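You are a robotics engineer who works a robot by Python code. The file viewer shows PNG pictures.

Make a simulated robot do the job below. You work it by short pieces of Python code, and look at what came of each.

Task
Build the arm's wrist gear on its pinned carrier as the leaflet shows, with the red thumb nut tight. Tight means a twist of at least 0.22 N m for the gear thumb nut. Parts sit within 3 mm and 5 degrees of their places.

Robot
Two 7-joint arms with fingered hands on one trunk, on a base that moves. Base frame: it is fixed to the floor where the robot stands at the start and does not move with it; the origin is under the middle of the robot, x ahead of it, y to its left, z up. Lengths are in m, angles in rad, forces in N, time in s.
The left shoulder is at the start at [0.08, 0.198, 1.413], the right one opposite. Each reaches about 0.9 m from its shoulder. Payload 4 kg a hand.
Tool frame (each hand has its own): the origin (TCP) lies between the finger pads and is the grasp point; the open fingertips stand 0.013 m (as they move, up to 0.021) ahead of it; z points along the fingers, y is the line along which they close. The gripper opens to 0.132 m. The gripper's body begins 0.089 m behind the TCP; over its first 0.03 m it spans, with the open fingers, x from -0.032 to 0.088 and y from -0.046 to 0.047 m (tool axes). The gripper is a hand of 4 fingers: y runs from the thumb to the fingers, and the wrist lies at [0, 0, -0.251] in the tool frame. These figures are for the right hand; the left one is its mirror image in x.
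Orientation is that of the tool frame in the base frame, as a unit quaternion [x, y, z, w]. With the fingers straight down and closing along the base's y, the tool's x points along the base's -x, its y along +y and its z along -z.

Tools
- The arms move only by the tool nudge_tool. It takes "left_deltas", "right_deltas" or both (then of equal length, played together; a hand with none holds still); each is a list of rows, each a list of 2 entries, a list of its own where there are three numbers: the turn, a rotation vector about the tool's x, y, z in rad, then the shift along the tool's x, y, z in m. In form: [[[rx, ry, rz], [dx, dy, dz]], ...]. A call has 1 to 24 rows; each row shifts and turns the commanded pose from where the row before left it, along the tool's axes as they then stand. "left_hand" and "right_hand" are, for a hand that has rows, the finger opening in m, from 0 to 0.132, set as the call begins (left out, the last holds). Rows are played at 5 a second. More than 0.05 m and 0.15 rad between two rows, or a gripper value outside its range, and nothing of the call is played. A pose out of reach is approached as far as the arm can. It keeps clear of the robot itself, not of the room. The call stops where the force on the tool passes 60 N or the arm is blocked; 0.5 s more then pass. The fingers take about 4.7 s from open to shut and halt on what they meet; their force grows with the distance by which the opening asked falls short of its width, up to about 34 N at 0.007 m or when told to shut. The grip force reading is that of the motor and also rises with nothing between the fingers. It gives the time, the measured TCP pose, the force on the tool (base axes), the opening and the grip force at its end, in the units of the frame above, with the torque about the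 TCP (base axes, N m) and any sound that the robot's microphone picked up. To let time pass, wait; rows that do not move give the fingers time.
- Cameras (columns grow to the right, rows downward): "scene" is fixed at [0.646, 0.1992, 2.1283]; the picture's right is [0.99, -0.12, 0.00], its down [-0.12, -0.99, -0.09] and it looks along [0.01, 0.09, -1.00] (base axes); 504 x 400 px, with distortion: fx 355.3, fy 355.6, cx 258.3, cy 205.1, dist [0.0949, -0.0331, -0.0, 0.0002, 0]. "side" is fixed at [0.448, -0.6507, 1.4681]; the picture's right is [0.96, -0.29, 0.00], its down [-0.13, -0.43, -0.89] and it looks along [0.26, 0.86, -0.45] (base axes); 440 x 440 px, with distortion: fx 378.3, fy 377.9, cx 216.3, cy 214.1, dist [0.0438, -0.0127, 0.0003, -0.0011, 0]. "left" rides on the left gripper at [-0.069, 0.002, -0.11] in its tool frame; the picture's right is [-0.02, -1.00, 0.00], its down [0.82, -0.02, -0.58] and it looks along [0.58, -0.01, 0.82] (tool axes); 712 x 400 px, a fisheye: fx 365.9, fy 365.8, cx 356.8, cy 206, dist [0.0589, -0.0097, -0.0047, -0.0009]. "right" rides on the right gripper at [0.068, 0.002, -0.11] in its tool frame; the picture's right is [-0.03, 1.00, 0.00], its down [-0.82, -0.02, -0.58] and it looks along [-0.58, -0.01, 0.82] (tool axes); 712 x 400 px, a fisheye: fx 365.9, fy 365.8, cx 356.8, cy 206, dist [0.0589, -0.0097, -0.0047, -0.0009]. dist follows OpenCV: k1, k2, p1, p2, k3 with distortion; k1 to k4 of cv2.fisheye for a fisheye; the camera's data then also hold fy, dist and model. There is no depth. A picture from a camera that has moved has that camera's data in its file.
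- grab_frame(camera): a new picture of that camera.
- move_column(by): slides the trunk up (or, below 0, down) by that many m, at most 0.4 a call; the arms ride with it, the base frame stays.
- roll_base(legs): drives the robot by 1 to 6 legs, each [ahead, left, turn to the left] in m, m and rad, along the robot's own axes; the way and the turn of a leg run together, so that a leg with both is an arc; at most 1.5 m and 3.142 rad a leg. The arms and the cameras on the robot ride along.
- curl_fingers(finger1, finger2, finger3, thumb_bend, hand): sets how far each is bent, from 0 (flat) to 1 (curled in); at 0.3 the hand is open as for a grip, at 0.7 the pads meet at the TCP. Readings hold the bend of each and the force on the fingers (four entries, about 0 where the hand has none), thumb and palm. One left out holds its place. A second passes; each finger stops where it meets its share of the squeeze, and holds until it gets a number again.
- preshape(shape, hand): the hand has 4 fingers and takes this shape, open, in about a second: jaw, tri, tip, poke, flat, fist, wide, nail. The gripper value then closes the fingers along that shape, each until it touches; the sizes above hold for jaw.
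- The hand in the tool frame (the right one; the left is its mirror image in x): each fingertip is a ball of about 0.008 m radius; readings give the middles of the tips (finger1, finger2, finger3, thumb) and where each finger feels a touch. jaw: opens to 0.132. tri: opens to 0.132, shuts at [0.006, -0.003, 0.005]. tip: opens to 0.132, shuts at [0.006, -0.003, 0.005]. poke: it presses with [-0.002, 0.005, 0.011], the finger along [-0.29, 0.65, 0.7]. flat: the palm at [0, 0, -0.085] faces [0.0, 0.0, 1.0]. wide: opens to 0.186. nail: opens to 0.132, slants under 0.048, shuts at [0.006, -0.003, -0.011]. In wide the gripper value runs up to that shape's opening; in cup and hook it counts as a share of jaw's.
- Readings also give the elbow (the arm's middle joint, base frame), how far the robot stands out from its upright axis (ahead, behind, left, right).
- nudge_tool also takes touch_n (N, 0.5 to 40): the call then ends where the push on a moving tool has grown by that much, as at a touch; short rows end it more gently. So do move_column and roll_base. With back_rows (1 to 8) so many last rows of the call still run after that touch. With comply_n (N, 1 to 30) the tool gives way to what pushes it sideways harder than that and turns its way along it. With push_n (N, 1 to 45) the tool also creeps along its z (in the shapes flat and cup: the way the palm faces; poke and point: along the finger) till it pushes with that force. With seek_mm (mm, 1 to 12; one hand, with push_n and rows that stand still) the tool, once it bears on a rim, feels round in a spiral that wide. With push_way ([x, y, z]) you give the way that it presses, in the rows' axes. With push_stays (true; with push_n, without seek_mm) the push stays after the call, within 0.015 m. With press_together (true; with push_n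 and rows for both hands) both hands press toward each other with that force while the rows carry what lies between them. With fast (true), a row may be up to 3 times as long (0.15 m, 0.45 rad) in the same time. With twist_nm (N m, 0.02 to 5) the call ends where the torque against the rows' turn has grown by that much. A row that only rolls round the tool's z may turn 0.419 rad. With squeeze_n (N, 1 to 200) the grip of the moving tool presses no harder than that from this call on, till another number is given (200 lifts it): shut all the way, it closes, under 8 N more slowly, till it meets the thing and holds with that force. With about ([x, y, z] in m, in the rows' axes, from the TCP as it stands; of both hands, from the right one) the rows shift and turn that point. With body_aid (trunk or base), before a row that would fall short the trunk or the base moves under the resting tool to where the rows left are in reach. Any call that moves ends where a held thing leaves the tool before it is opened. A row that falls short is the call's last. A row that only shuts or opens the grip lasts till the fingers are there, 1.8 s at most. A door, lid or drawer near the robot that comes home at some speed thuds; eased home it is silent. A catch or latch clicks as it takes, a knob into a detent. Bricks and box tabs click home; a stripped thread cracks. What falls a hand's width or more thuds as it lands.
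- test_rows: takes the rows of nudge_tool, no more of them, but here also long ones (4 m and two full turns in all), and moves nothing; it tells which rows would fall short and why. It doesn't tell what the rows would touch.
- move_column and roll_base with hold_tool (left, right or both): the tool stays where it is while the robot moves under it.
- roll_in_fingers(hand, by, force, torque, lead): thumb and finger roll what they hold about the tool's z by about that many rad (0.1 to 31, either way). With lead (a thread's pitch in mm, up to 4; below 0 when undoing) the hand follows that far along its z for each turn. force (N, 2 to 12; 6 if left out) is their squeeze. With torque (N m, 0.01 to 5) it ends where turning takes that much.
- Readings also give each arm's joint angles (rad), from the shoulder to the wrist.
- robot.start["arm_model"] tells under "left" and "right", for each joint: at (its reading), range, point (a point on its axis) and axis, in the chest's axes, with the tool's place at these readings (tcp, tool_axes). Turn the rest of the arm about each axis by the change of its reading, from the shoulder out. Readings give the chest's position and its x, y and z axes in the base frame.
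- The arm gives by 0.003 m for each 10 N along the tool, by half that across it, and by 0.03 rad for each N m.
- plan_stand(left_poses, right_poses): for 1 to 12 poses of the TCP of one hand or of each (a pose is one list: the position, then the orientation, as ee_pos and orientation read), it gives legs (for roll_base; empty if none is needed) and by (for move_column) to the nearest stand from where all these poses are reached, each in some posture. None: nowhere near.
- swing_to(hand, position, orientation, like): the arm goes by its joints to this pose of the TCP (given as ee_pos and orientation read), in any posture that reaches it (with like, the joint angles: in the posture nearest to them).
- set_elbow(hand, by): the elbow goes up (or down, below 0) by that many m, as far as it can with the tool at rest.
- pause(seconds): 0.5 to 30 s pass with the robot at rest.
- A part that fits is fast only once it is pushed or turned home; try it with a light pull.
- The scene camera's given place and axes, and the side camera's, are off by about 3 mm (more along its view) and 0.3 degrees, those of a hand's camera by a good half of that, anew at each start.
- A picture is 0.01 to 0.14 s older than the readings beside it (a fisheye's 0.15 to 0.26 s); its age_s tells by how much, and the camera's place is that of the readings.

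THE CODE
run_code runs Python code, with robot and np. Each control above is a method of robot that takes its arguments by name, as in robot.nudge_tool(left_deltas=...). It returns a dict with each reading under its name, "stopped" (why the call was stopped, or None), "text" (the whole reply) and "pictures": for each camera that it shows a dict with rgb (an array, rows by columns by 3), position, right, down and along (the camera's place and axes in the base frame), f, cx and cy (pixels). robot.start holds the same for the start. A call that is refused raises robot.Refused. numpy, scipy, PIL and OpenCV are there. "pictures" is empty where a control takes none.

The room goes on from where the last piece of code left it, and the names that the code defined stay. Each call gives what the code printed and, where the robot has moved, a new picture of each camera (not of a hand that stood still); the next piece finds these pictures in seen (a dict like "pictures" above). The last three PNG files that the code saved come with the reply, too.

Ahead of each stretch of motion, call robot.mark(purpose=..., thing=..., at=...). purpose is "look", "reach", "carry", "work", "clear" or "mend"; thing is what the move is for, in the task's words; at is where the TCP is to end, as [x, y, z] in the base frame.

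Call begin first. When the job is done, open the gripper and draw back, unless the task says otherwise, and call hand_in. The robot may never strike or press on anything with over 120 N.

Request:
begin()

```text
The code runs in /workdir/runs/start0.
t: 0.0
left_ee_pos: [0.3927, 0.2389, 0.9877]
left_orientation: [-0.001, 1.0, 0.0, 0.0]
left_ft_force: [-0.6, -0.4, 0.2]
left_ft_torque: [-0.01, 0.02, -0.01]
left_width: 0.1319
left_grip_force: 0.0
left_shape: jaw
left_bend: [0.3, 0.3, 0.3, 0.3]
left_finger forces: [0.1, 0.1, 0.1, 0.1, 0.0, 0.0]
left_fingertips: [[-0.0183, 0.0742, 0.0054], [0.0174, 0.0742, 0.0045], [0.0188, -0.0738, 0.0048], [-0.0184, -0.0736, 0.0054]]
left_joint angles: [0.131, -0.675, 1.251, 1.368, 1.007, -2.529, 2.447]
left_elbow: [0.0971, 0.2012, 1.1592]
right_ee_pos: [0.374, -0.1056, 0.987]
right_orientation: [0.0, 1.0, -0.001, 0.0]
right_ft_force: [0.7, 0.2, 0.8]
right_ft_torque: [0.02, -0.03, 0.0]
right_width: 0.1319
right_grip_force: 0.1
right_shape: jaw
right_bend: [0.3, 0.3, 0.3, 0.3]
right_finger forces: [0.0, 0.0, 0.0, 0.0, 0.0, 0.0]
right_fingertips: [[0.0175, 0.0743, 0.0054], [-0.0178, 0.0732, 0.0053], [-0.0185, -0.074, 0.0041], [0.0187, -0.0743, 0.005]]
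right_joint angles: [-0.304, -0.564, 1.025, 1.566, 1.962, 2.737, 0.695]
right_elbow: [0.096, -0.1916, 1.1356]
trunk travel left (down, up): [-0.823, 0.017]
robot x, y, heading: [0.001, -0.0001, 0.001]
stands out: [0.487, 0.275, 0.322, 0.293]
chest position: [0.0017, 0.0009, 1.4136]
chest axes: [[1.0, 0.0, -0.0011], [0.0, 1.0, -0.0002], [0.0011, 0.0002, 1.0]]
at 0 s; pictures: scene, right, left, side
```

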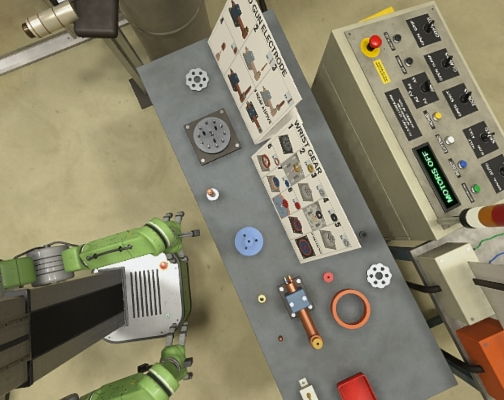

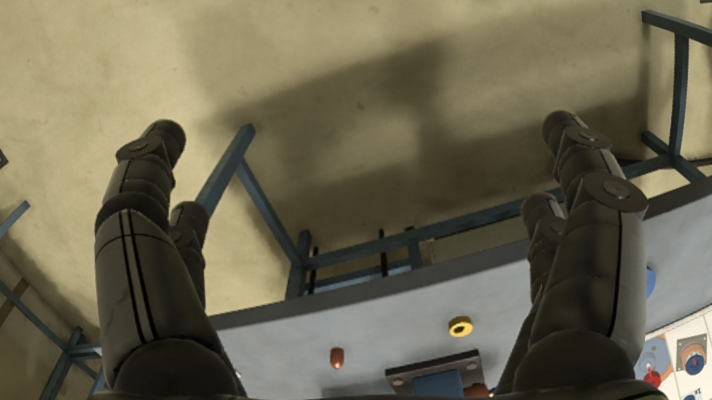

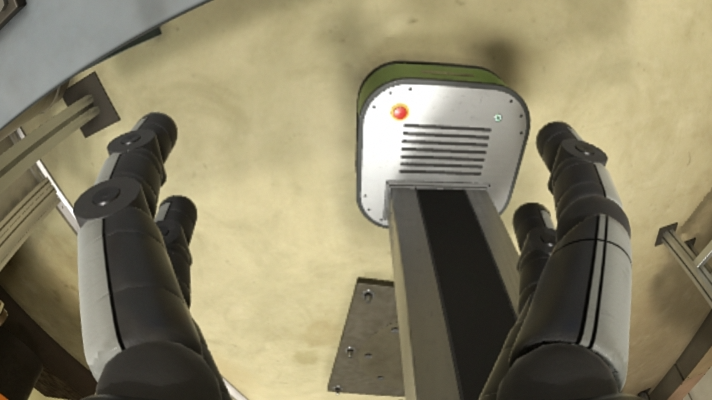

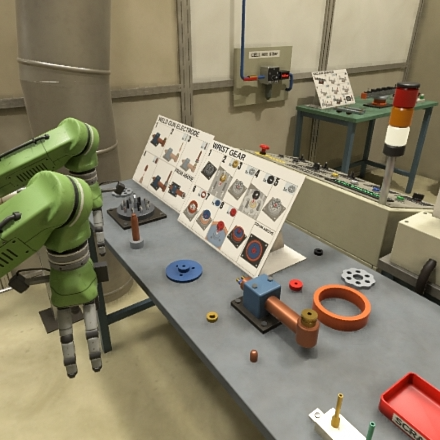

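```python
from PIL import Image
import cv2
print(robot.start.keys())
P=robot.start['pictures']
for k,v in P.items():
    print(k,{a:b for a,b in v.items() if a!='rgb'})
def crop(img,box,s,name):
    im=Image.fromarray(img).crop(box)
    im=im.resize((int(im.width*s),int(im.height*s)),Image.LANCZOS); im.save(name); return im
crop(P['scene']['rgb'],(130,0,460,400),3,'a.png')
crop(P['side']['rgb'],(160,125,320,295),6,'b.png')
crop(P['scene']['rgb'],(235,110,375,270),6,'c.png').rotate(65+0,expand=True).save('c.png')
print(robot.start['arm_model'])
```

```text
dict_keys(['stopped', 'text', 't', 'left_ee_pos', 'left_orientation', 'left_ft_force', 'left_ft_torque', 'left_width', 'left_grip_force', 'left_shape', 'left_bend', 'left_finger forces', 'left_fingertips', 'left_joint angles', 'left_elbow', 'right_ee_pos', 'right_orientation', 'right_ft_force', 'right_ft_torque', 'right_width', 'right_grip_force', 'right_shape', 'right_bend', 'right_finger forces', 'right_fingertips', 'right_joint angles', 'right_elbow', 'trunk travel left (down, up)', 'robot x, y, heading', 'stands out', 'chest position', 'chest axes', 'pictures', 'arm_model'])
scene {'position': array([0.646 , 0.1992, 2.1283]), 'right': array([ 0.9925, -0.1222,  0.    ]), 'down': array([-0.1216, -0.9882, -0.0927]), 'along': array([ 0.0113,  0.092 , -0.9957]), 'f': 355.3, 'cx': 258.3, 'cy': 205.1, 'fy': 355.6, 'dist': array([ 0.0949, -0.0331, -0.    ,  0.0002,  0.    ]), 'model': 'radial', 'age_s': 0.074}
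right {'position': array([ 0.3058, -0.1034,  1.0974]), 'right': array([2.570e-02, 9.997e-01, 3.000e-04]), 'down': array([ 0.8173, -0.0212,  0.5758]), 'along': array([ 0.5757, -0.0145, -0.8176]), 'f': 365.9, 'cx': 356.8, 'cy': 206.0, 'fy': 365.8, 'dist': array([ 0.0589, -0.0097, -0.0047, -0.0009]), 'model': 'fisheye', 'age_s': 0.212}
left {'position': array([0.4602, 0.2398, 1.097 ]), 'right': array([ 0.0238, -0.9997, -0.0012]), 'down': array([-0.8156, -0.0201,  0.5783]), 'along': array([-0.5781, -0.0127, -0.8158]), 'f': 365.9, 'cx': 356.8, 'cy': 206.0, 'fy': 365.8, 'dist': array([ 0.0589, -0.0097, -0.0047, -0.0009]), 'model': 'fisheye', 'age_s': 0.229}
side {'position': array([ 0.448 , -0.6507,  1.4681]), 'right': array([ 0.9572, -0.2895,  0.    ]), 'down': array([-0.1292, -0.4272, -0.8949]), 'along': array([ 0.2591,  0.8566, -0.4463]), 'f': 378.3, 'cx': 216.3, 'cy': 214.1, 'fy': 377.9, 'dist': array([ 0.0438, -0.0127,  0.0003, -0.0011,  0.    ]), 'model': 'radial', 'age_s': 0.072}
{'left': {'at': [0.13055, -0.67562, 1.25053, 1.36904, 1.00688, -2.52985, 2.44713], 'range': [[-1.8675, 1.8675], [-1.15192, 2.16421], [-0.45379, 1.65806], [0.03491, 2.56563], [-2.86234, 2.86234], [-2.86234, 2.86234], [-3.00197, 3.00197]], 'point': [[0.0783, 0.1972, 0.1003], [0.0784, 0.1972, 0.0003], [-0.0256, 0.1836, -0.1309], [0.0951, 0.1994, -0.2521], [0.1983, 0.213, -0.2499], [0.3897, 0.2381, -0.1741], [0.3899, 0.2382, -0.2441]], 'axis': [[-0.0011, -0.0002, 1.0], [0.1302, -0.9915, -0.0001], [0.1302, -0.9915, -0.0001], [0.1302, -0.9915, -0.0001], [-0.9228, -0.1212, -0.3656], [-0.6666, -0.5544, 0.4983], [-0.002, -0.0011, 1.0]], 'slides': [False, False, False, False, False, False, False], 'tcp': [0.3902, 0.2384, -0.4254], 'tool_axes': [[-1.0, 0.0004, -0.002], [0.0004, 1.0, 0.0011], [0.002, 0.0011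, -1.0]]}, 'right': {'at': [-0.30456, -0.56392, 1.02433, 1.56486, 1.96123, 2.7358, 0.69482], 'range': [[-1.8675, 1.8675], [-1.15192, 2.16421], [-0.45379, 1.65806], [0.03491, 2.56563], [-2.86234, 2.86234], [-2.86234, 2.86234], [-3.00197, 3.00197]], 'point': [[0.0783, -0.1979, 0.1002], [0.0784, -0.1979, 0.0002], [-0.007, -0.2247, -0.1419], [0.0951, -0.1926, -0.2762], [0.1939, -0.1616, -0.2655], [0.3716, -0.1057, -0.1742], [0.3717, -0.1057, -0.2442]], 'axis': [[0.0011, 0.0002, -1.0], [0.2998, -0.954, 0.0001], [0.2998, -0.954, 0.0001], [0.2998, -0.954, 0.0001], [0.8566, 0.2692, 0.4402], [0.6659, 0.5546, -0.4989], [0.0014, 0.0006, -1.0]], 'slides': [False, False, False, False, False, False, False], 'tcp': [0.372, -0.1056, -0.4256], 'tool_axes': [[-1.0, 0.0002, -0.0014], [0.0002, 1.0, 0.0006], [0.0014, 0.0006, -1.0]]}}
at 0 s; pictures: a.png, b.png, c.png
```

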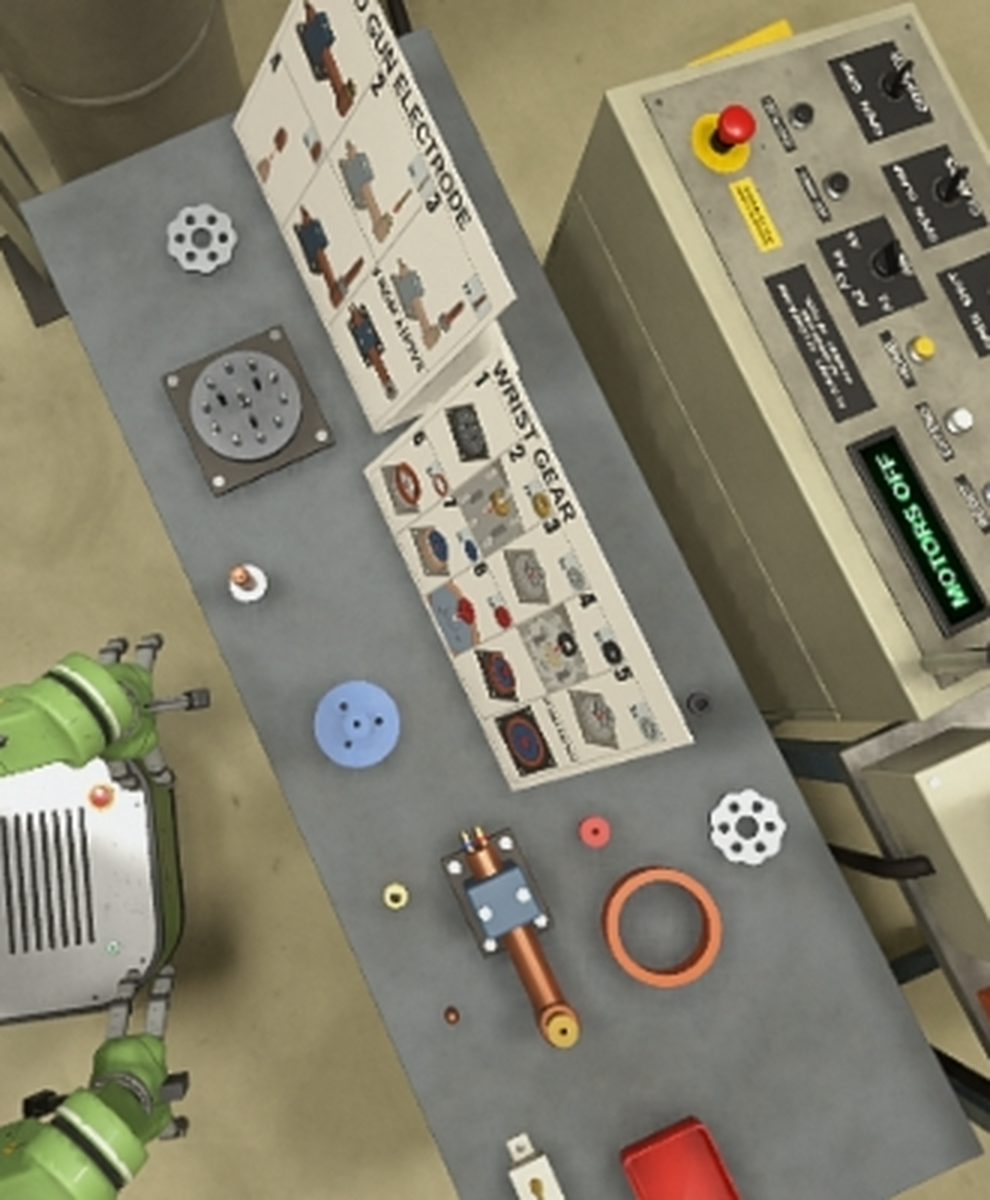

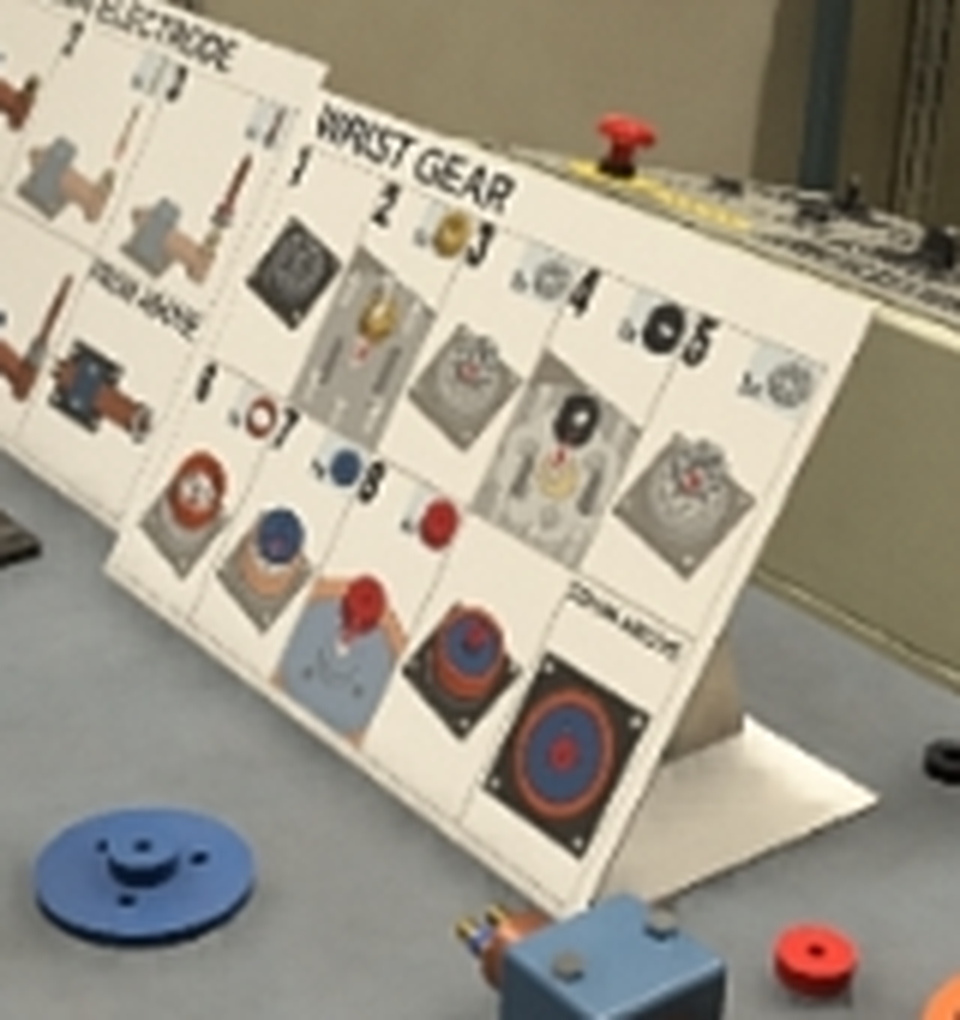

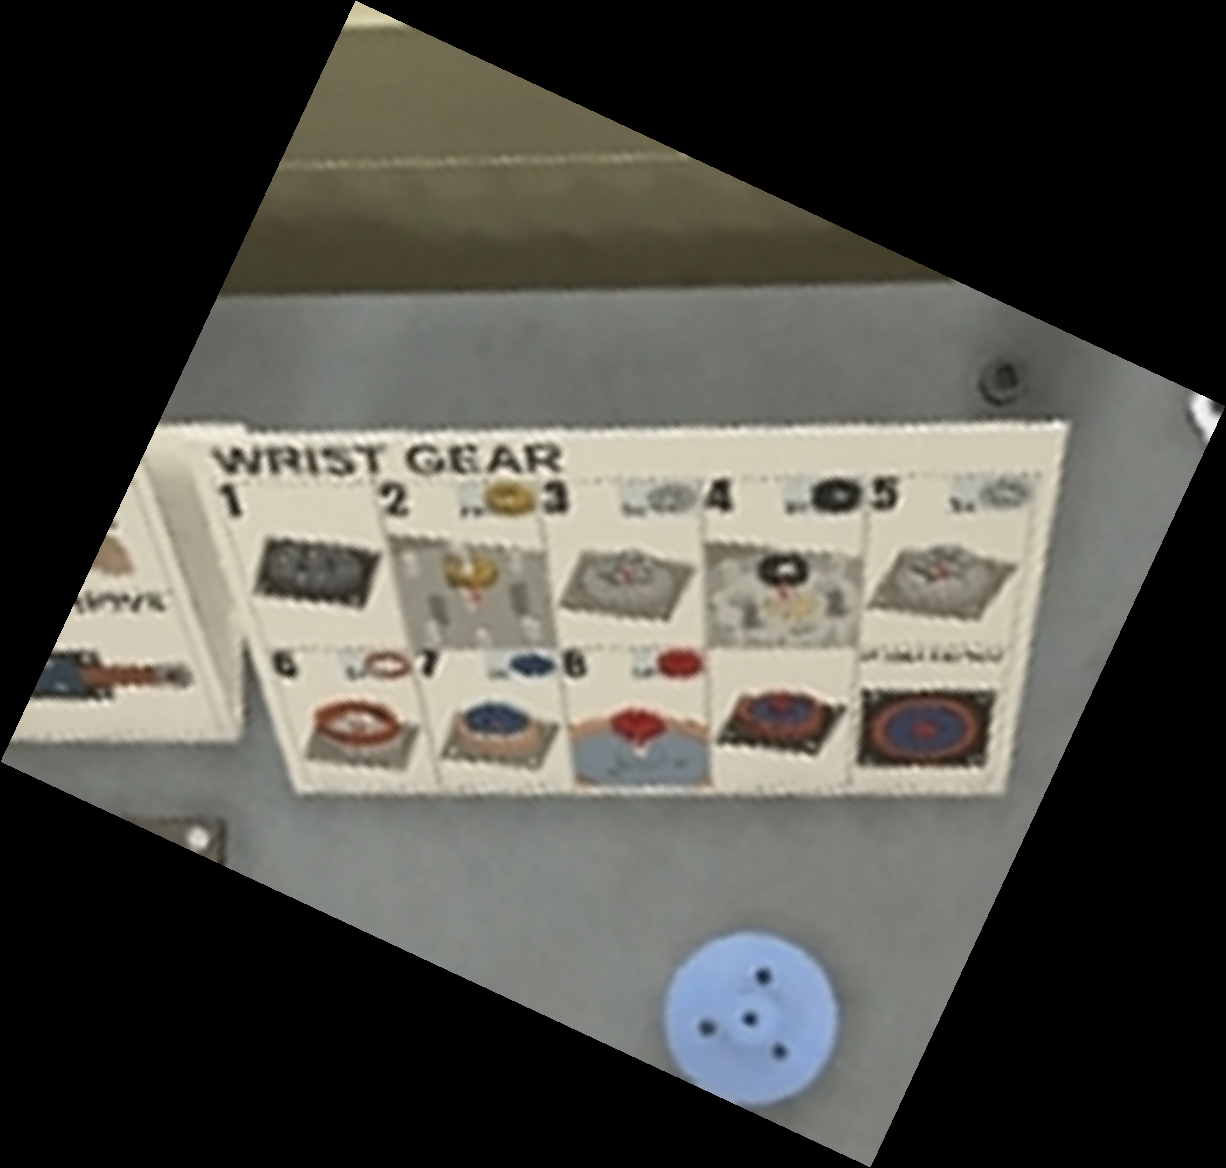

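```python
from scipy.spatial.transform import Rotation as Rot
np.set_printoptions(precision=4,suppress=True,linewidth=160)
def Kof(c): return np.array([[c['f'],0,c['cx']],[0,c.get('fy',c['f']),c['cy']],[0,0,1.]])
def Rof(c): return np.array([c['right'],c['down'],c['along']]).T
def rays(c,uv):
    uv=np.array(uv,float).reshape(-1,1,2)
    if c['model']=='fisheye':
        x=(uv[:,0,0]-c['cx'])/c['f']; y=(uv[:,0,1]-c['cy'])/c['fy']
        td=np.hypot(x,y); k=c['dist']; th=td.copy()
        for i in range(12):
            f=th*(1+k[0]*th**2+k[1]*th**4+k[2]*th**6+k[3]*th**8)-td
            th-=f/(1+3*k[0]*th**2+5*k[1]*th**4+7*k[2]*th**6+9*k[3]*th**8)
        s=np.sin(th)/np.maximum(td,1e-9)
        d=np.c_[x*s,y*s,np.cos(th)]
    else:
        n=cv2.undistortPoints(uv,Kof(c),np.array(c['dist'],float)).reshape(-1,2)
        d=np.c_[n,np.ones(len(n))]
    d=d@Rof(c).T
    return d/np.linalg.norm(d,axis=1,keepdims=True)
def proj(c,X):
    X=np.array(X,float).reshape(-1,3)
    p=(X-c['position'])@Rof(c)
    if c['model']=='fisheye':
        r=np.hypot(p[:,0],p[:,1]); th=np.arctan2(r,p[:,2]); k=c['dist']
        td=th*(1+k[0]*th**2+k[1]*th**4+k[2]*th**6+k[3]*th**8)
        s=td/np.maximum(r,1e-9)
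        return np.c_[c['f']*p[:,0]*s+c['cx'],c['fy']*p[:,1]*s+c['cy']]
    x=p[:,0]/p[:,2];y=p[:,1]/p[:,2];r2=x*x+y*y;k1,k2,p1,p2,k3=c['dist']
    g=1+k1*r2+k2*r2**2+k3*r2**3
    xd=x*g+2*p1*x*y+p2*(r2+2*x*x); yd=y*g+p1*(r2+2*y*y)+2*p2*x*y
    return np.c_[c['f']*xd+c['cx'],c['fy']*yd+c['cy']]
def onz(c,uv,z):
    d=rays(c,uv); t=(z-c['position'][2])/d[:,2]
    return c['position']+d*t[:,None]
def tri(obs):
    A=np.zeros((3,3));b=np.zeros(3)
    for c,uv in obs:
        d=rays(c,uv)[0];M=np.eye(3)-np.outer(d,d);A+=M;b+=M@c['position']
    X=np.linalg.solve(A,b)
    return X,[np.round(proj(c,X)[0]-np.array(uv),1) for c,uv in obs]
def ortho(c,ctr,z,half,res=0.0002,ang=0):
    # top view, x right, y up (ang rotates)
    n=int(2*half/res); g=(np.arange(n)-n/2+.5)*res
    U,V=np.meshgrid(g,-g); ca,sa=np.cos(ang),np.sin(ang)
    X=np.c_[(ctr[0]+ca*U-sa*V).ravel(),(ctr[1]+sa*U+ca*V).ravel(),np.full(n*n,z)]
    uv=proj(c,X).astype(np.float32).reshape(n,n,2)
    return cv2.remap(c['rgb'],uv[...,0],uv[...,1],cv2.INTER_CUBIC)
S=P['scene'];D=P['side']
pts={'blue':((248.5,241),(183.3,265.8)),'red':((327.8,276.7),(295.5,283)),'brass':((261.3,298.3),(212,315)),'black':((362.5,234),(318.5,250.5)),'disc2':((378.7,275.3),(358,277)),'ring':((350.3,308.7),(342,301.5)),'disc1':((196.7,79),(122,191))}
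for k,(a,b) in pts.items(): print(k,tri([(S,a),(D,b)]))
crop(D['rgb'],(95,170,185,260),10,'a.png')
crop(S['rgb'],(175,60,255,175),9,'b.png')
crop(D['rgb'],(190,235,390,345),6,'c.png')
```

```text
blue (array([0.6106, 0.194 , 0.8848]), [array([-0.1, -0. ]), array([ 0.2, -0. ])])
red (array([0.8668, 0.0404, 0.8824]), [array([0., 0.]), array([-0., -0.])])
brass (array([ 0.6321, -0.0053,  0.8763]), [array([0.3, 0. ]), array([-0.4,  0. ])])
black (array([1.0088, 0.17  , 0.8759]), [array([0.2, 0.1]), array([-0.2,  0. ])])
disc2 (array([1.0403, 0.0248, 0.8761]), [array([-0.1, -0. ]), array([ 0.1, -0. ])])
ring (array([ 0.9241, -0.0704,  0.8974]), [array([0.4, 0.2]), array([-0.6,  0.1])])
disc1 (array([0.4936, 0.7968, 0.8738]), [array([-0.4, -0. ]), array([0.4, 0. ])])
at 0 s; pictures: a.png, b.png, c.png
```

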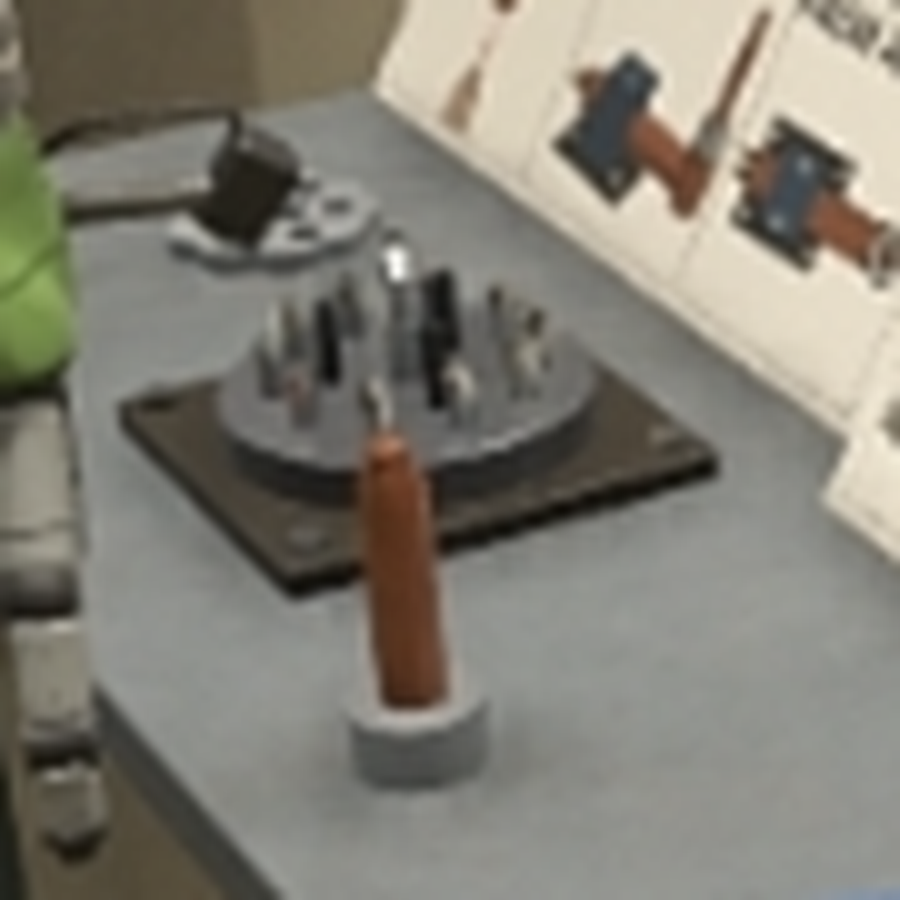

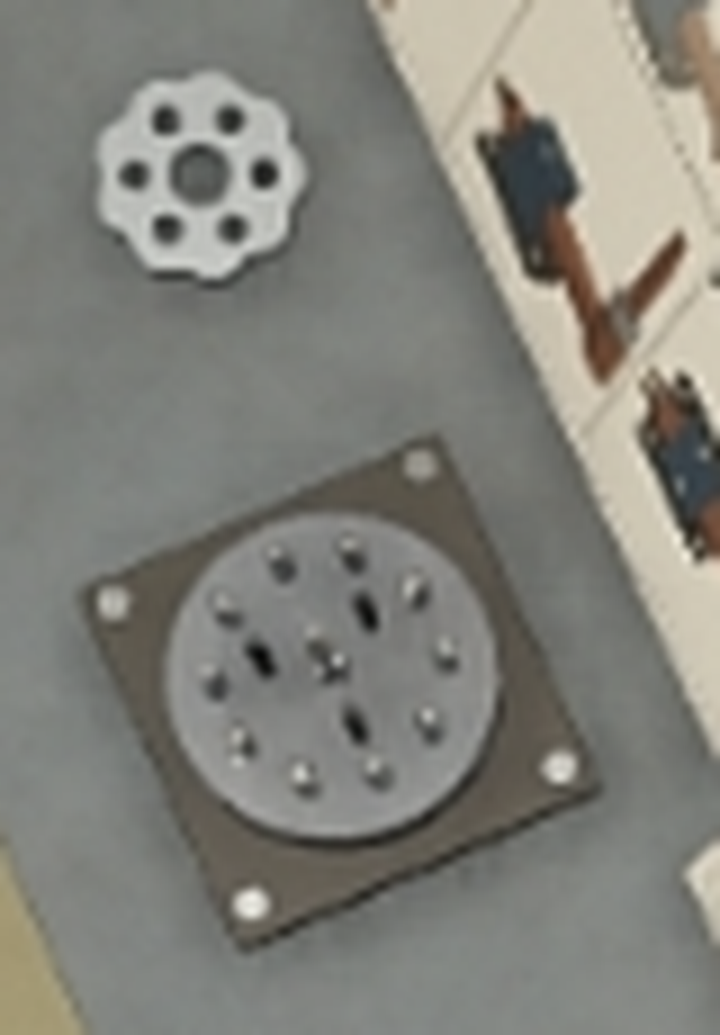

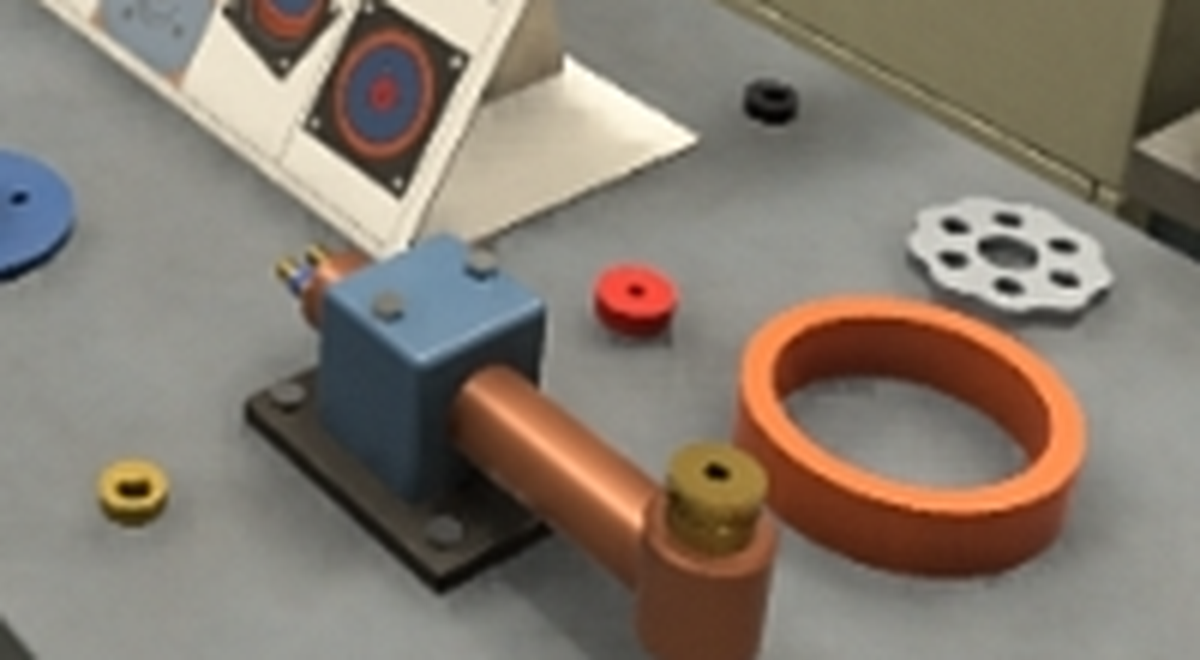

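```python
from PIL import ImageDraw
def grid(im,ctr,half,res,step):
    im=Image.fromarray(im); d=ImageDraw.Draw(im)
    for x in np.arange(np.ceil((ctr[0]-half)/step)*step,ctr[0]+half,step):
        u=(x-ctr[0]+half)/res; d.line([(u,0),(u,im.height)],fill=(255,255,0),width=1); d.text((u+2,2),'%.3f'%x,fill=(255,0,0))
    for y in np.arange(np.ceil((ctr[1]-half)/step)*step,ctr[1]+half,step):
        v=(ctr[1]+half-y)/res; d.line([(0,v),(im.width,v)],fill=(255,255,0),width=1); d.text((2,v+2),'%.3f'%y,fill=(255,0,0))
    return im
grid(ortho(S,(0.6,0.25),0.867,0.75,0.00125),(0.6,0.25),0.75,0.00125,0.1).save('a.png')
print(onz(S,[(137.3,67.5),(272.5,10),(457,384),(283,399)],0.867))
# leaflet corners
lc={'BL':((251.3,156.5),(177.3,219.5)),'BR':((301,262.7),(256.5,278)),'TR':((360.7,247),(306,175.5)),'TL':((296.5,115.5),(213,139.5))}
L={}
for k,(a,b) in lc.items(): L[k],e=tri([(S,a),(D,b)]); print(k,L[k],e)
def rect(c,TL,TR,BL,res=0.0003,m=0.02):
    ex=TR-TL;w=np.linalg.norm(ex);ex/=w;ey=BL-TL;ey-=ex*(ey@ex);h=np.linalg.norm(ey);ey/=h
    U,V=np.meshgrid(np.arange(-m,w+m,res),np.arange(-m,h+m,res))
    uv=proj(c,TL+U.reshape(-1,1)*ex+V.reshape(-1,1)*ey).astype(np.float32).reshape(*U.shape,2)
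    return cv2.remap(c['rgb'],uv[...,0],uv[...,1],cv2.INTER_CUBIC)
Image.fromarray(rect(D,L['TL'],L['TR'],L['BL'],0.0004)).save('b.png')
print(tri([(S,(175+320/9-.5,60+640/9-.5)),(D,(95+395/10-.5,170+240/10-.5))]))
print(tri([(S,(175+333/9-.5,60+677/9-.5)),(D,(95+405/10-.5,170+385/10-.5))]))
print(tri([(S,(130+241/3-.5,575/3-.5)),(D,(95+388/10-.5,170+445/10-.5))]))
```

```text
[[ 0.2869  0.8648  0.867 ]
 [ 0.7994  1.021   0.867 ]
 [ 1.2348 -0.3479  0.867 ]
 [ 0.6627 -0.3345  0.867 ]]
BL [0.6554 0.4925 0.8718] [array([-0.4, -0. ]), array([ 0.4, -0. ])]
BR [0.7836 0.0972 0.8754] [array([0.2, 0. ]), array([-0.2,  0. ])]
TR [0.9238 0.1416 1.1299] [array([-0.2, -0.1]), array([ 0.2, -0.1])]
TL [0.7965 0.5348 1.1289] [array([-0.5, -0. ]), array([ 0.4, -0. ])]
(array([0.5263, 0.5792, 0.9489]), [array([-0.6, -0. ]), array([0.6, 0. ])])
(array([0.5244, 0.582 , 0.8925]), [array([-0.5, -0. ]), array([0.5, 0. ])])
(array([0.5052, 0.3711, 0.9723]), [array([-0.6, -0. ]), array([0.7, 0. ])])
at 0 s; pictures: a.png, b.png
```

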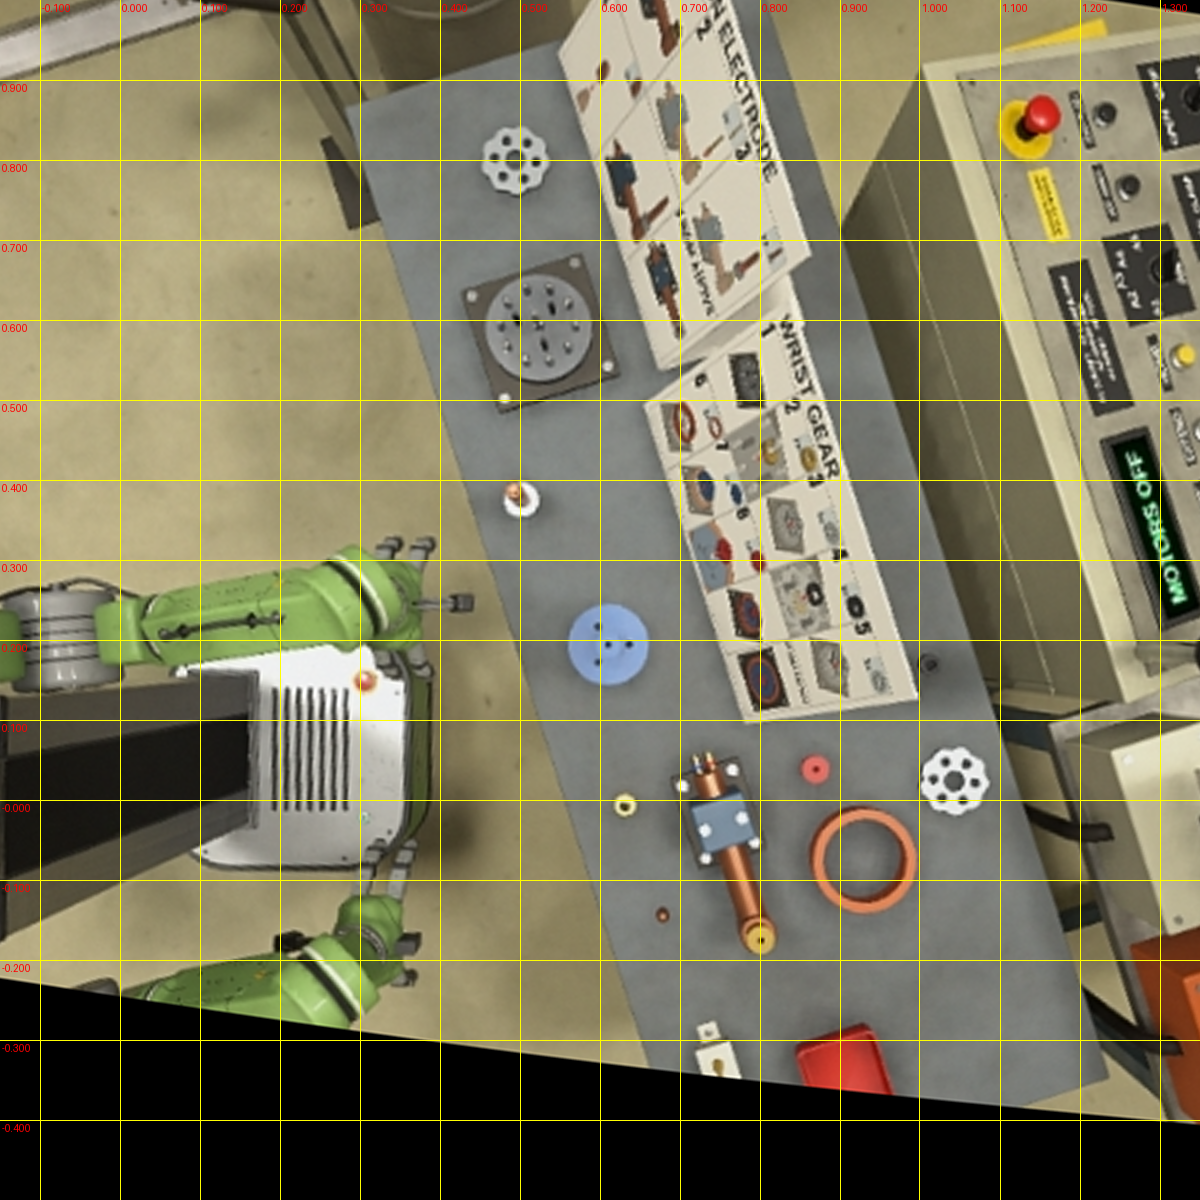

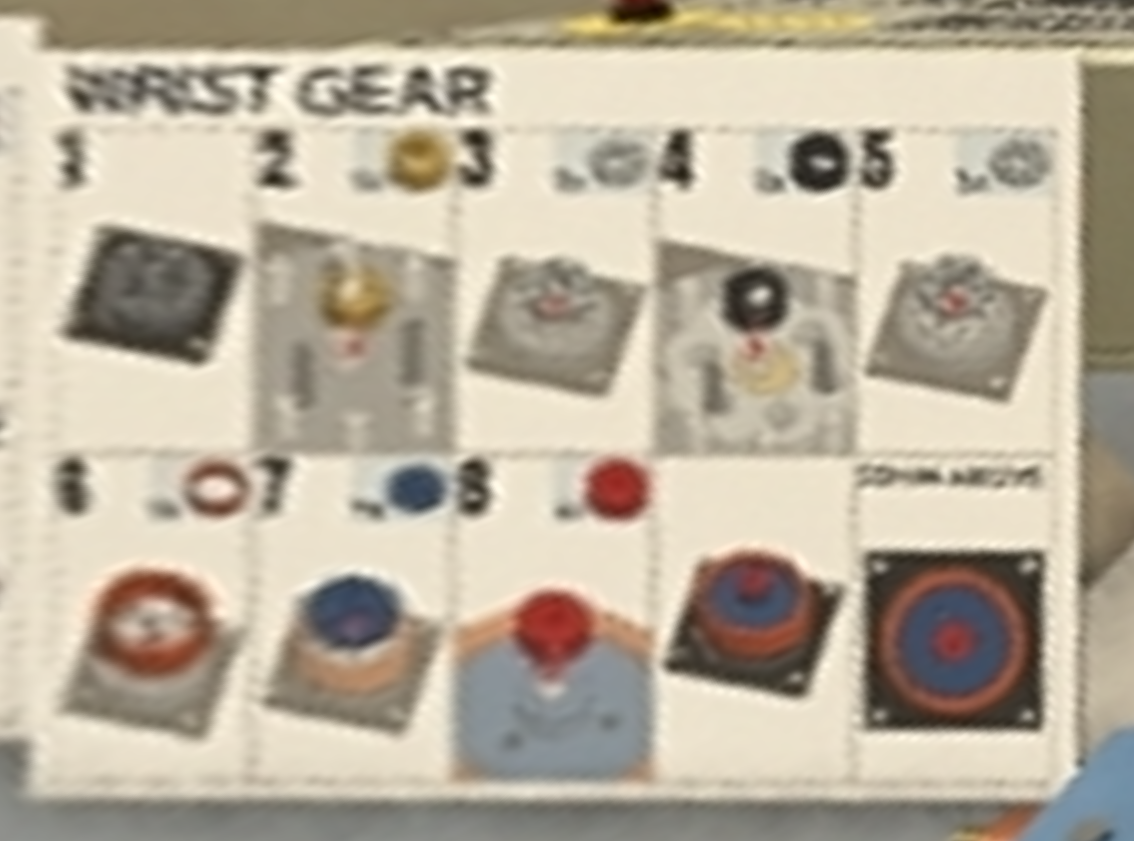

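```python
TH=np.radians(17.4); RT=Rot.from_euler('z',TH).as_matrix()
def W(u,v,z): return RT@np.array([u,v,z])
def T(p): return (RT.T@np.array(p).T).T
print('base outline',onz(P['left'],[(358,100),(385,64),(480,66),(527,110),(520,170),(360,200)],0.25))
print('base scene',onz(S,[(183,255),(192,290),(188,325),(172,337),(120,342),(101,330)],0.25))
print(tri([(P['left'],(400,112)),(S,(163.5,265))]),tri([(P['left'],(498,118)),(S,(167.3,315.5))]))
X,_=tri([(P['left'],(498,118)),(S,(167.3,315.5))])
print('column foot',onz(P['left'],[(388,185),(490,190)],X[2]))
print('legs',T(onz(P['right'],[(248,128),(645,15),(302,233),(645,135)],0.0)))
AM=robot.start['arm_model']
def fk(h,q):
    m=AM[h]; R=np.eye(3); t=np.zeros(3); pts=[]
    for i in range(7):
        p=np.array(m['point'][i]); a=np.array(m['axis'][i]); a=a/np.linalg.norm(a)
        pts.append(R@p+t)
        Ri=Rot.from_rotvec(a*(q[i]-m['at'][i])).as_matrix()
        t=R@(p-Ri@p)+t; R=R@Ri
    return np.array(pts),R@np.array(m['tcp'])+t,R@np.array(m['tool_axes']).T
pts,tcp,R=fk('right',[0,1.57,0,0.035,0,0,0]); print(pts,tcp,R)
def Rdown(yaw,tilt=0,roll=0):
    # yaw: base-frame heading of tool -x ; tilt>0: fingers lean toward tool -x
    return (Rot.from_euler('z',yaw)*Rot.from_quat([0,1,0,0])*Rot.from_euler('y',-tilt)*Rot.from_euler('x',roll))
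def pose(p,R): return list(map(float,p))+list(map(float,R.as_quat()))
print(robot.plan_stand(left_poses=[pose([.4936,.7968,.875],Rdown(TH+np.pi)),pose([.524,.582,.9],Rdown(TH+np.pi)),pose([.524,.582,1.0],Rdown(TH+np.pi))],right_poses=[pose([.632,-.005,.875],Rdown(TH)),pose([.524,.582,.9],Rdown(TH+.5)),pose([.524,.582,1.0],Rdown(TH+.5))]))
print(robot.test_rows(right_deltas=[[[0,0,1.5],[-0.5,0,0]]]))
crop(D['rgb'],(0,100,160,400),4,'a.png')
Image.fromarray(np.hstack([ortho(S,(0.6321,-0.0053),0.876,0.025,0.0001),ortho(D,(0.6321,-0.0053),0.876,0.025,0.0001),ortho(P['right'],(0.6321,-0.0053),0.876,0.025,0.0001)])).save('b.png')
```

```text
base outline [[ 0.1719  0.2311  0.25  ]
 [ 0.2625  0.1712  0.25  ]
 [ 0.2733 -0.0552  0.25  ]
 [ 0.1724 -0.2024  0.25  ]
 [-0.005  -0.2278  0.25  ]
 [-0.1192  0.2181  0.25  ]]
base scene [[ 0.246   0.1617  0.25  ]
 [ 0.2746 -0.0212  0.25  ]
 [ 0.238  -0.1905  0.25  ]
 [ 0.153  -0.2374  0.25  ]
 [-0.1043 -0.2254  0.25  ]
 [-0.1928 -0.1549  0.25  ]]
(array([0.132 , 0.1227, 0.2157]), [array([ 0.2, -0.2]), array([-0.1, -0.1])]) (array([ 0.1351, -0.1342,  0.2312]), [array([-0.3,  0.5]), array([0.3, 0.1])])
column foot [[-0.0792  0.1409  0.2312]
 [-0.0865 -0.1607  0.2312]]
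legs [[ 0.5788 -0.6773  0.    ]
 [ 0.5672  0.7188  0.    ]
 [ 1.0452 -0.6837  0.    ]
 [ 1.0354  0.7267  0.    ]]
[[ 0.0783 -0.1979  0.1002]
 [ 0.0784 -0.1979  0.0002]
 [ 0.2463 -0.1979  0.0004]
 [ 0.4142 -0.1979  0.0364]
 [ 0.5131 -0.1979  0.004 ]
 [ 0.7205 -0.198   0.0113]
 [ 0.7904 -0.198   0.0138]] [ 0.9717 -0.198   0.0202] [[ 0.0002 -0.0356  0.9994]
 [ 1.     -0.0003 -0.0002]
 [ 0.0003  0.9994  0.0356]]
{'stopped': None, 'text': 'legs: [[0.225, 0.45, 0.0]]\nby: 0.0', 'legs': [[0.225, 0.45, 0.0]], 'by': 0.0, 'pictures': {}}
{'stopped': None, 'text': 'right hand would fall short: row 1 (row 1: the arm is stretched; short by 0.177 m and 0.524 rad; no clear posture reaches the last pose from here; it does with the base 0.2 m ahead and 0.0 to the left and the trunk moved by -0.15; with body_aid the robot looks for a place from which the rows are in reach)\nright fingertips at the last pose, as now bent (base frame): [[0.946, -0.082, 0.983], [0.948, -0.118, 0.983], [0.801, -0.129, 0.982], [0.798, -0.093, 0.982]]', 'right hand would fall short': 'row 1 (row 1: the arm is stretched; short by 0.177 m and 0.524 rad; no clear posture reaches the last pose from here; it does with the base 0.2 m ahead and 0.0 to the left and the trunk moved by -0.15; with body_aid the robot looks for a place from which the rows are in reach)', 'right fingertips at the last pose, as now bent (base frame)': [[0.946, -0.082, 0.983], [0.948, -0.118, 0.983], [0.801, -0.129, 0.982], [0.798, -0.093, 0.982]], 'pictures': {}}
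at 0 s; pictures: scene, side, a.png, b.png
```

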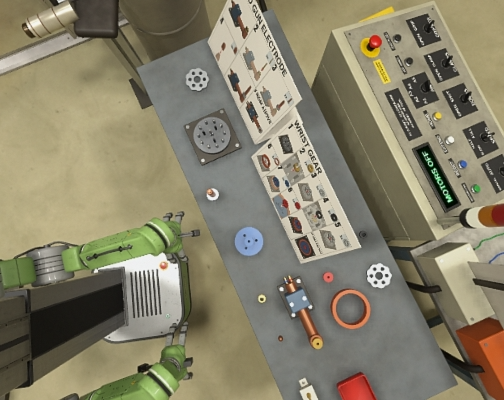

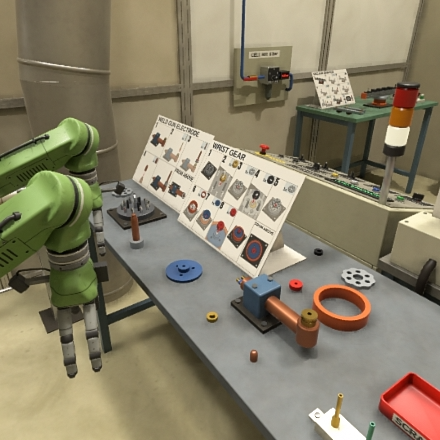

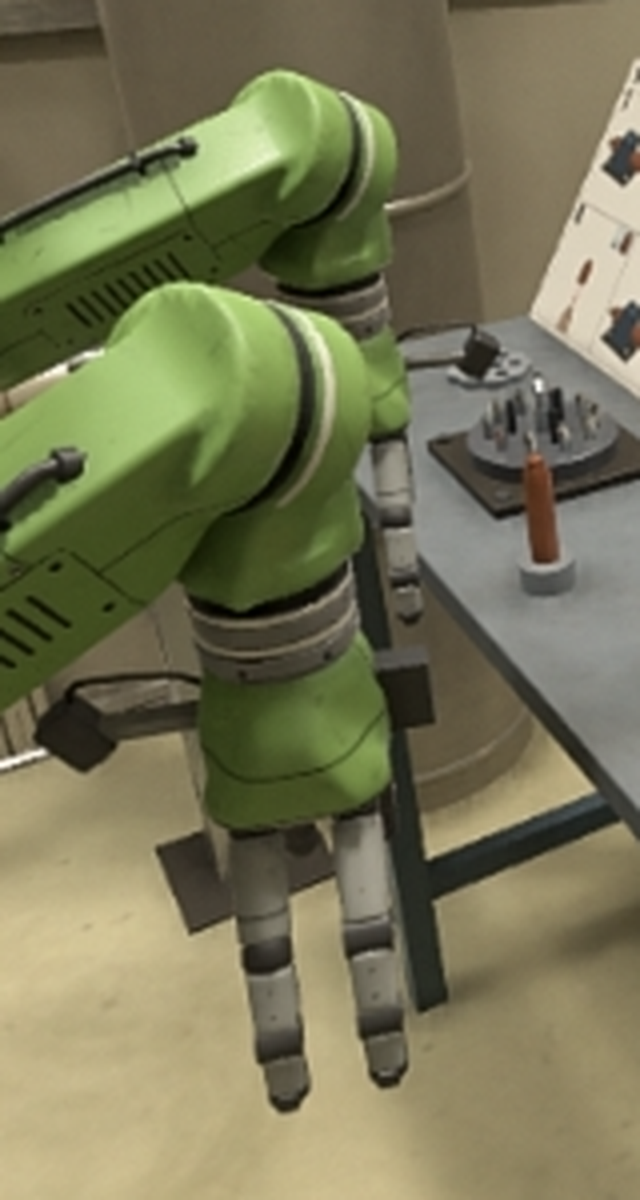

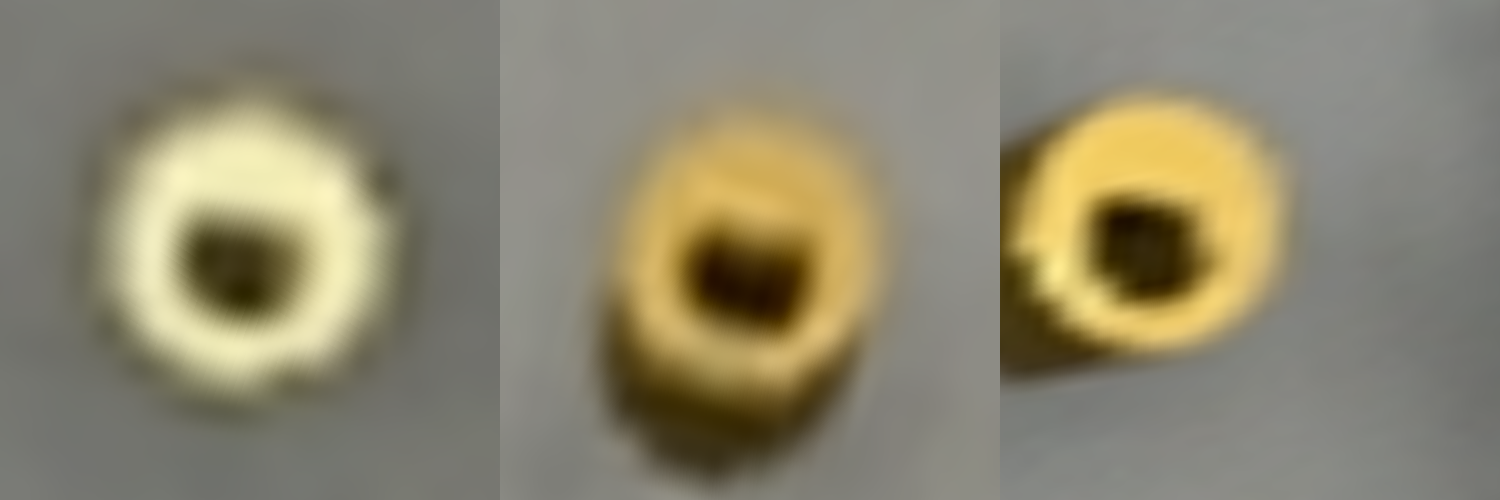

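```python
from scipy.spatial.transform import Slerp
from scipy.optimize import least_squares
last=dict(robot.start)
PICS={}
def upd(r):
    for k,v in r.items():
        if k not in('pictures',): last[k]=v
    return r
def cur(h): return np.array(last[h+'_ee_pos']),Rot.from_quat(last[h+'_orientation'])
def yawof(R): 
    x=-R.as_matrix()[:,0]; return np.arctan2(x[1],x[0])
def polyline(pts,r=0.04):
    pts=[np.array(p,float) for p in pts]; out=[pts[0]]
    for i in range(1,len(pts)-1):
        a,b,c=pts[i-1],pts[i],pts[i+1]; la,lc=np.linalg.norm(b-a),np.linalg.norm(c-b)
        p0=b+(a-b)/la*min(r,la/2); p2=b+(c-b)/lc*min(r,lc/2)
        for t in np.linspace(0,1,12): out.append((1-t)**2*p0+2*t*(1-t)*b+t*t*p2)
    out.append(pts[-1]); out=np.array(out)
    s=np.r_[0,np.cumsum(np.linalg.norm(np.diff(out,axis=0),axis=1))]
    return out,s
def ease(n):
    w=np.ones(n)
    if n>=3: w[0]=w[-1]=0.5
    if n>=7: w[0]=w[-1]=0.33; w[1]=w[-2]=0.7
    return np.cumsum(w)/w.sum()
def path(h,pts,R1=None,n=None,step=0.04,rstep=0.13,span=(0,1),r=0.04,start=None,long=False):
    p0,R0=start if start is not None else cur(h)
    if R1 is None: R1=R0
    pl,s=polyline([p0]+list(pts),r); rv=(R1*R0.inv()).as_rotvec(); a=np.linalg.norm(rv)
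    if long: rv=rv/a*(a-2*np.pi); a=np.linalg.norm(rv)
    if n is None:
        n=1
        while True:
            m=np.diff(np.r_[0,ease(n)]).max()
            if m*s[-1]<=step and m*a/(span[1]-span[0])<=rstep: break
            n+=1
    out=[(p0,R0)]
    for f in ease(n):
        p=np.array([np.interp(f*s[-1],s,pl[:,i]) for i in range(3)])
        g=np.clip((f-span[0])/(span[1]-span[0]),0,1)
        out.append((p,Rot.from_rotvec(rv*g)*R0))
    return out
def rows(ps):
    return [[list(map(float,(a[1].inv()*b[1]).as_rotvec())),list(map(float,a[1].inv().apply(b[0]-a[0])))] for a,b in zip(ps[:-1],ps[1:])]
def show(h):
    p,R=cur(h); z=R.as_matrix()[:,2]
    print(h,'t',last['t'],'stop',last['stopped'],'p',p,'uv',T(p)[:2],'yaw %.2f'%np.degrees(yawof(R)),'zax',z,'w',last[h+'_width'],'g',last[h+'_grip_force'],'F',last[h+'_ft_force'],'M',last[h+'_ft_torque'],'q',last[h+'_joint angles'])
def leg(u,v,hd):
    x,y,t=last['robot x, y, heading']; g=W(u,v,0)[:2]-[x,y]
    d=np.array([[np.cos(t),np.sin(t)],[-np.sin(t),np.cos(t)]])@g; a=TH+hd-t
    if abs(a)>1e-4:
        V=np.array([[np.sin(a),-(1-np.cos(a))],[1-np.cos(a),np.sin(a)]])/a; d=np.linalg.solve(V,d)
    return [float(d[0]),float(d[1]),float(a)]
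A=(0.22,0.25)
pl=path('left',[[0.674-A[0],0.43-A[1],1.0]],Rdown(np.pi/2))
pr=path('right',[[0.753-A[0],0.03-A[1],1.065]],Rdown(0,np.radians(20)),n=len(pl)-1)
print(len(pl),pr[-1][1].as_matrix())
print(robot.test_rows(left_deltas=rows(pl),right_deltas=rows(pr))['text'])
print(pr[-1][0]+pr[-1][1].apply(last['right_fingertips']),pl[-1][0]+pl[-1][1].apply(last['left_fingertips']))
print(leg(*A,0))
```

```text
16 [[-0.9397 -0.      0.342 ]
 [ 0.      1.      0.    ]
 [-0.342   0.     -0.9397]]
left hand would fall short: row 8, 9, 10, 11, 12, 13, 14 (row 8: joint 3, 7 at its end (1 is at the shoulder); short by 0.006 m and 0.122 rad; another posture of the arm reaches the last pose; with body_aid the robot looks for a place from which the rows are in reach)
left fingertips at the last pose, as now bent (base frame): [[0.379, 0.198, 0.994], [0.379, 0.162, 0.994], [0.527, 0.161, 0.994], [0.527, 0.197, 0.994]]
right fingertips at the last pose, as now bent (base frame): [[0.517, -0.146, 1.054], [0.551, -0.146, 1.067], [0.551, -0.294, 1.066], [0.517, -0.294, 1.054]]
[[ 0.5184 -0.1457  1.0539]
 [ 0.5515 -0.1468  1.0661]
 [ 0.5518 -0.294   1.0675]
 [ 0.5171 -0.2943  1.0539]] [[0.3798 0.1983 0.9946]
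 [0.3798 0.1626 0.9955]
 [0.5278 0.1612 0.9952]
 [0.5276 0.1984 0.9946]]
[0.17950485778133857, 0.2816354953768873, 0.3026872898470133]
at 0 s; pictures: scene, side
```

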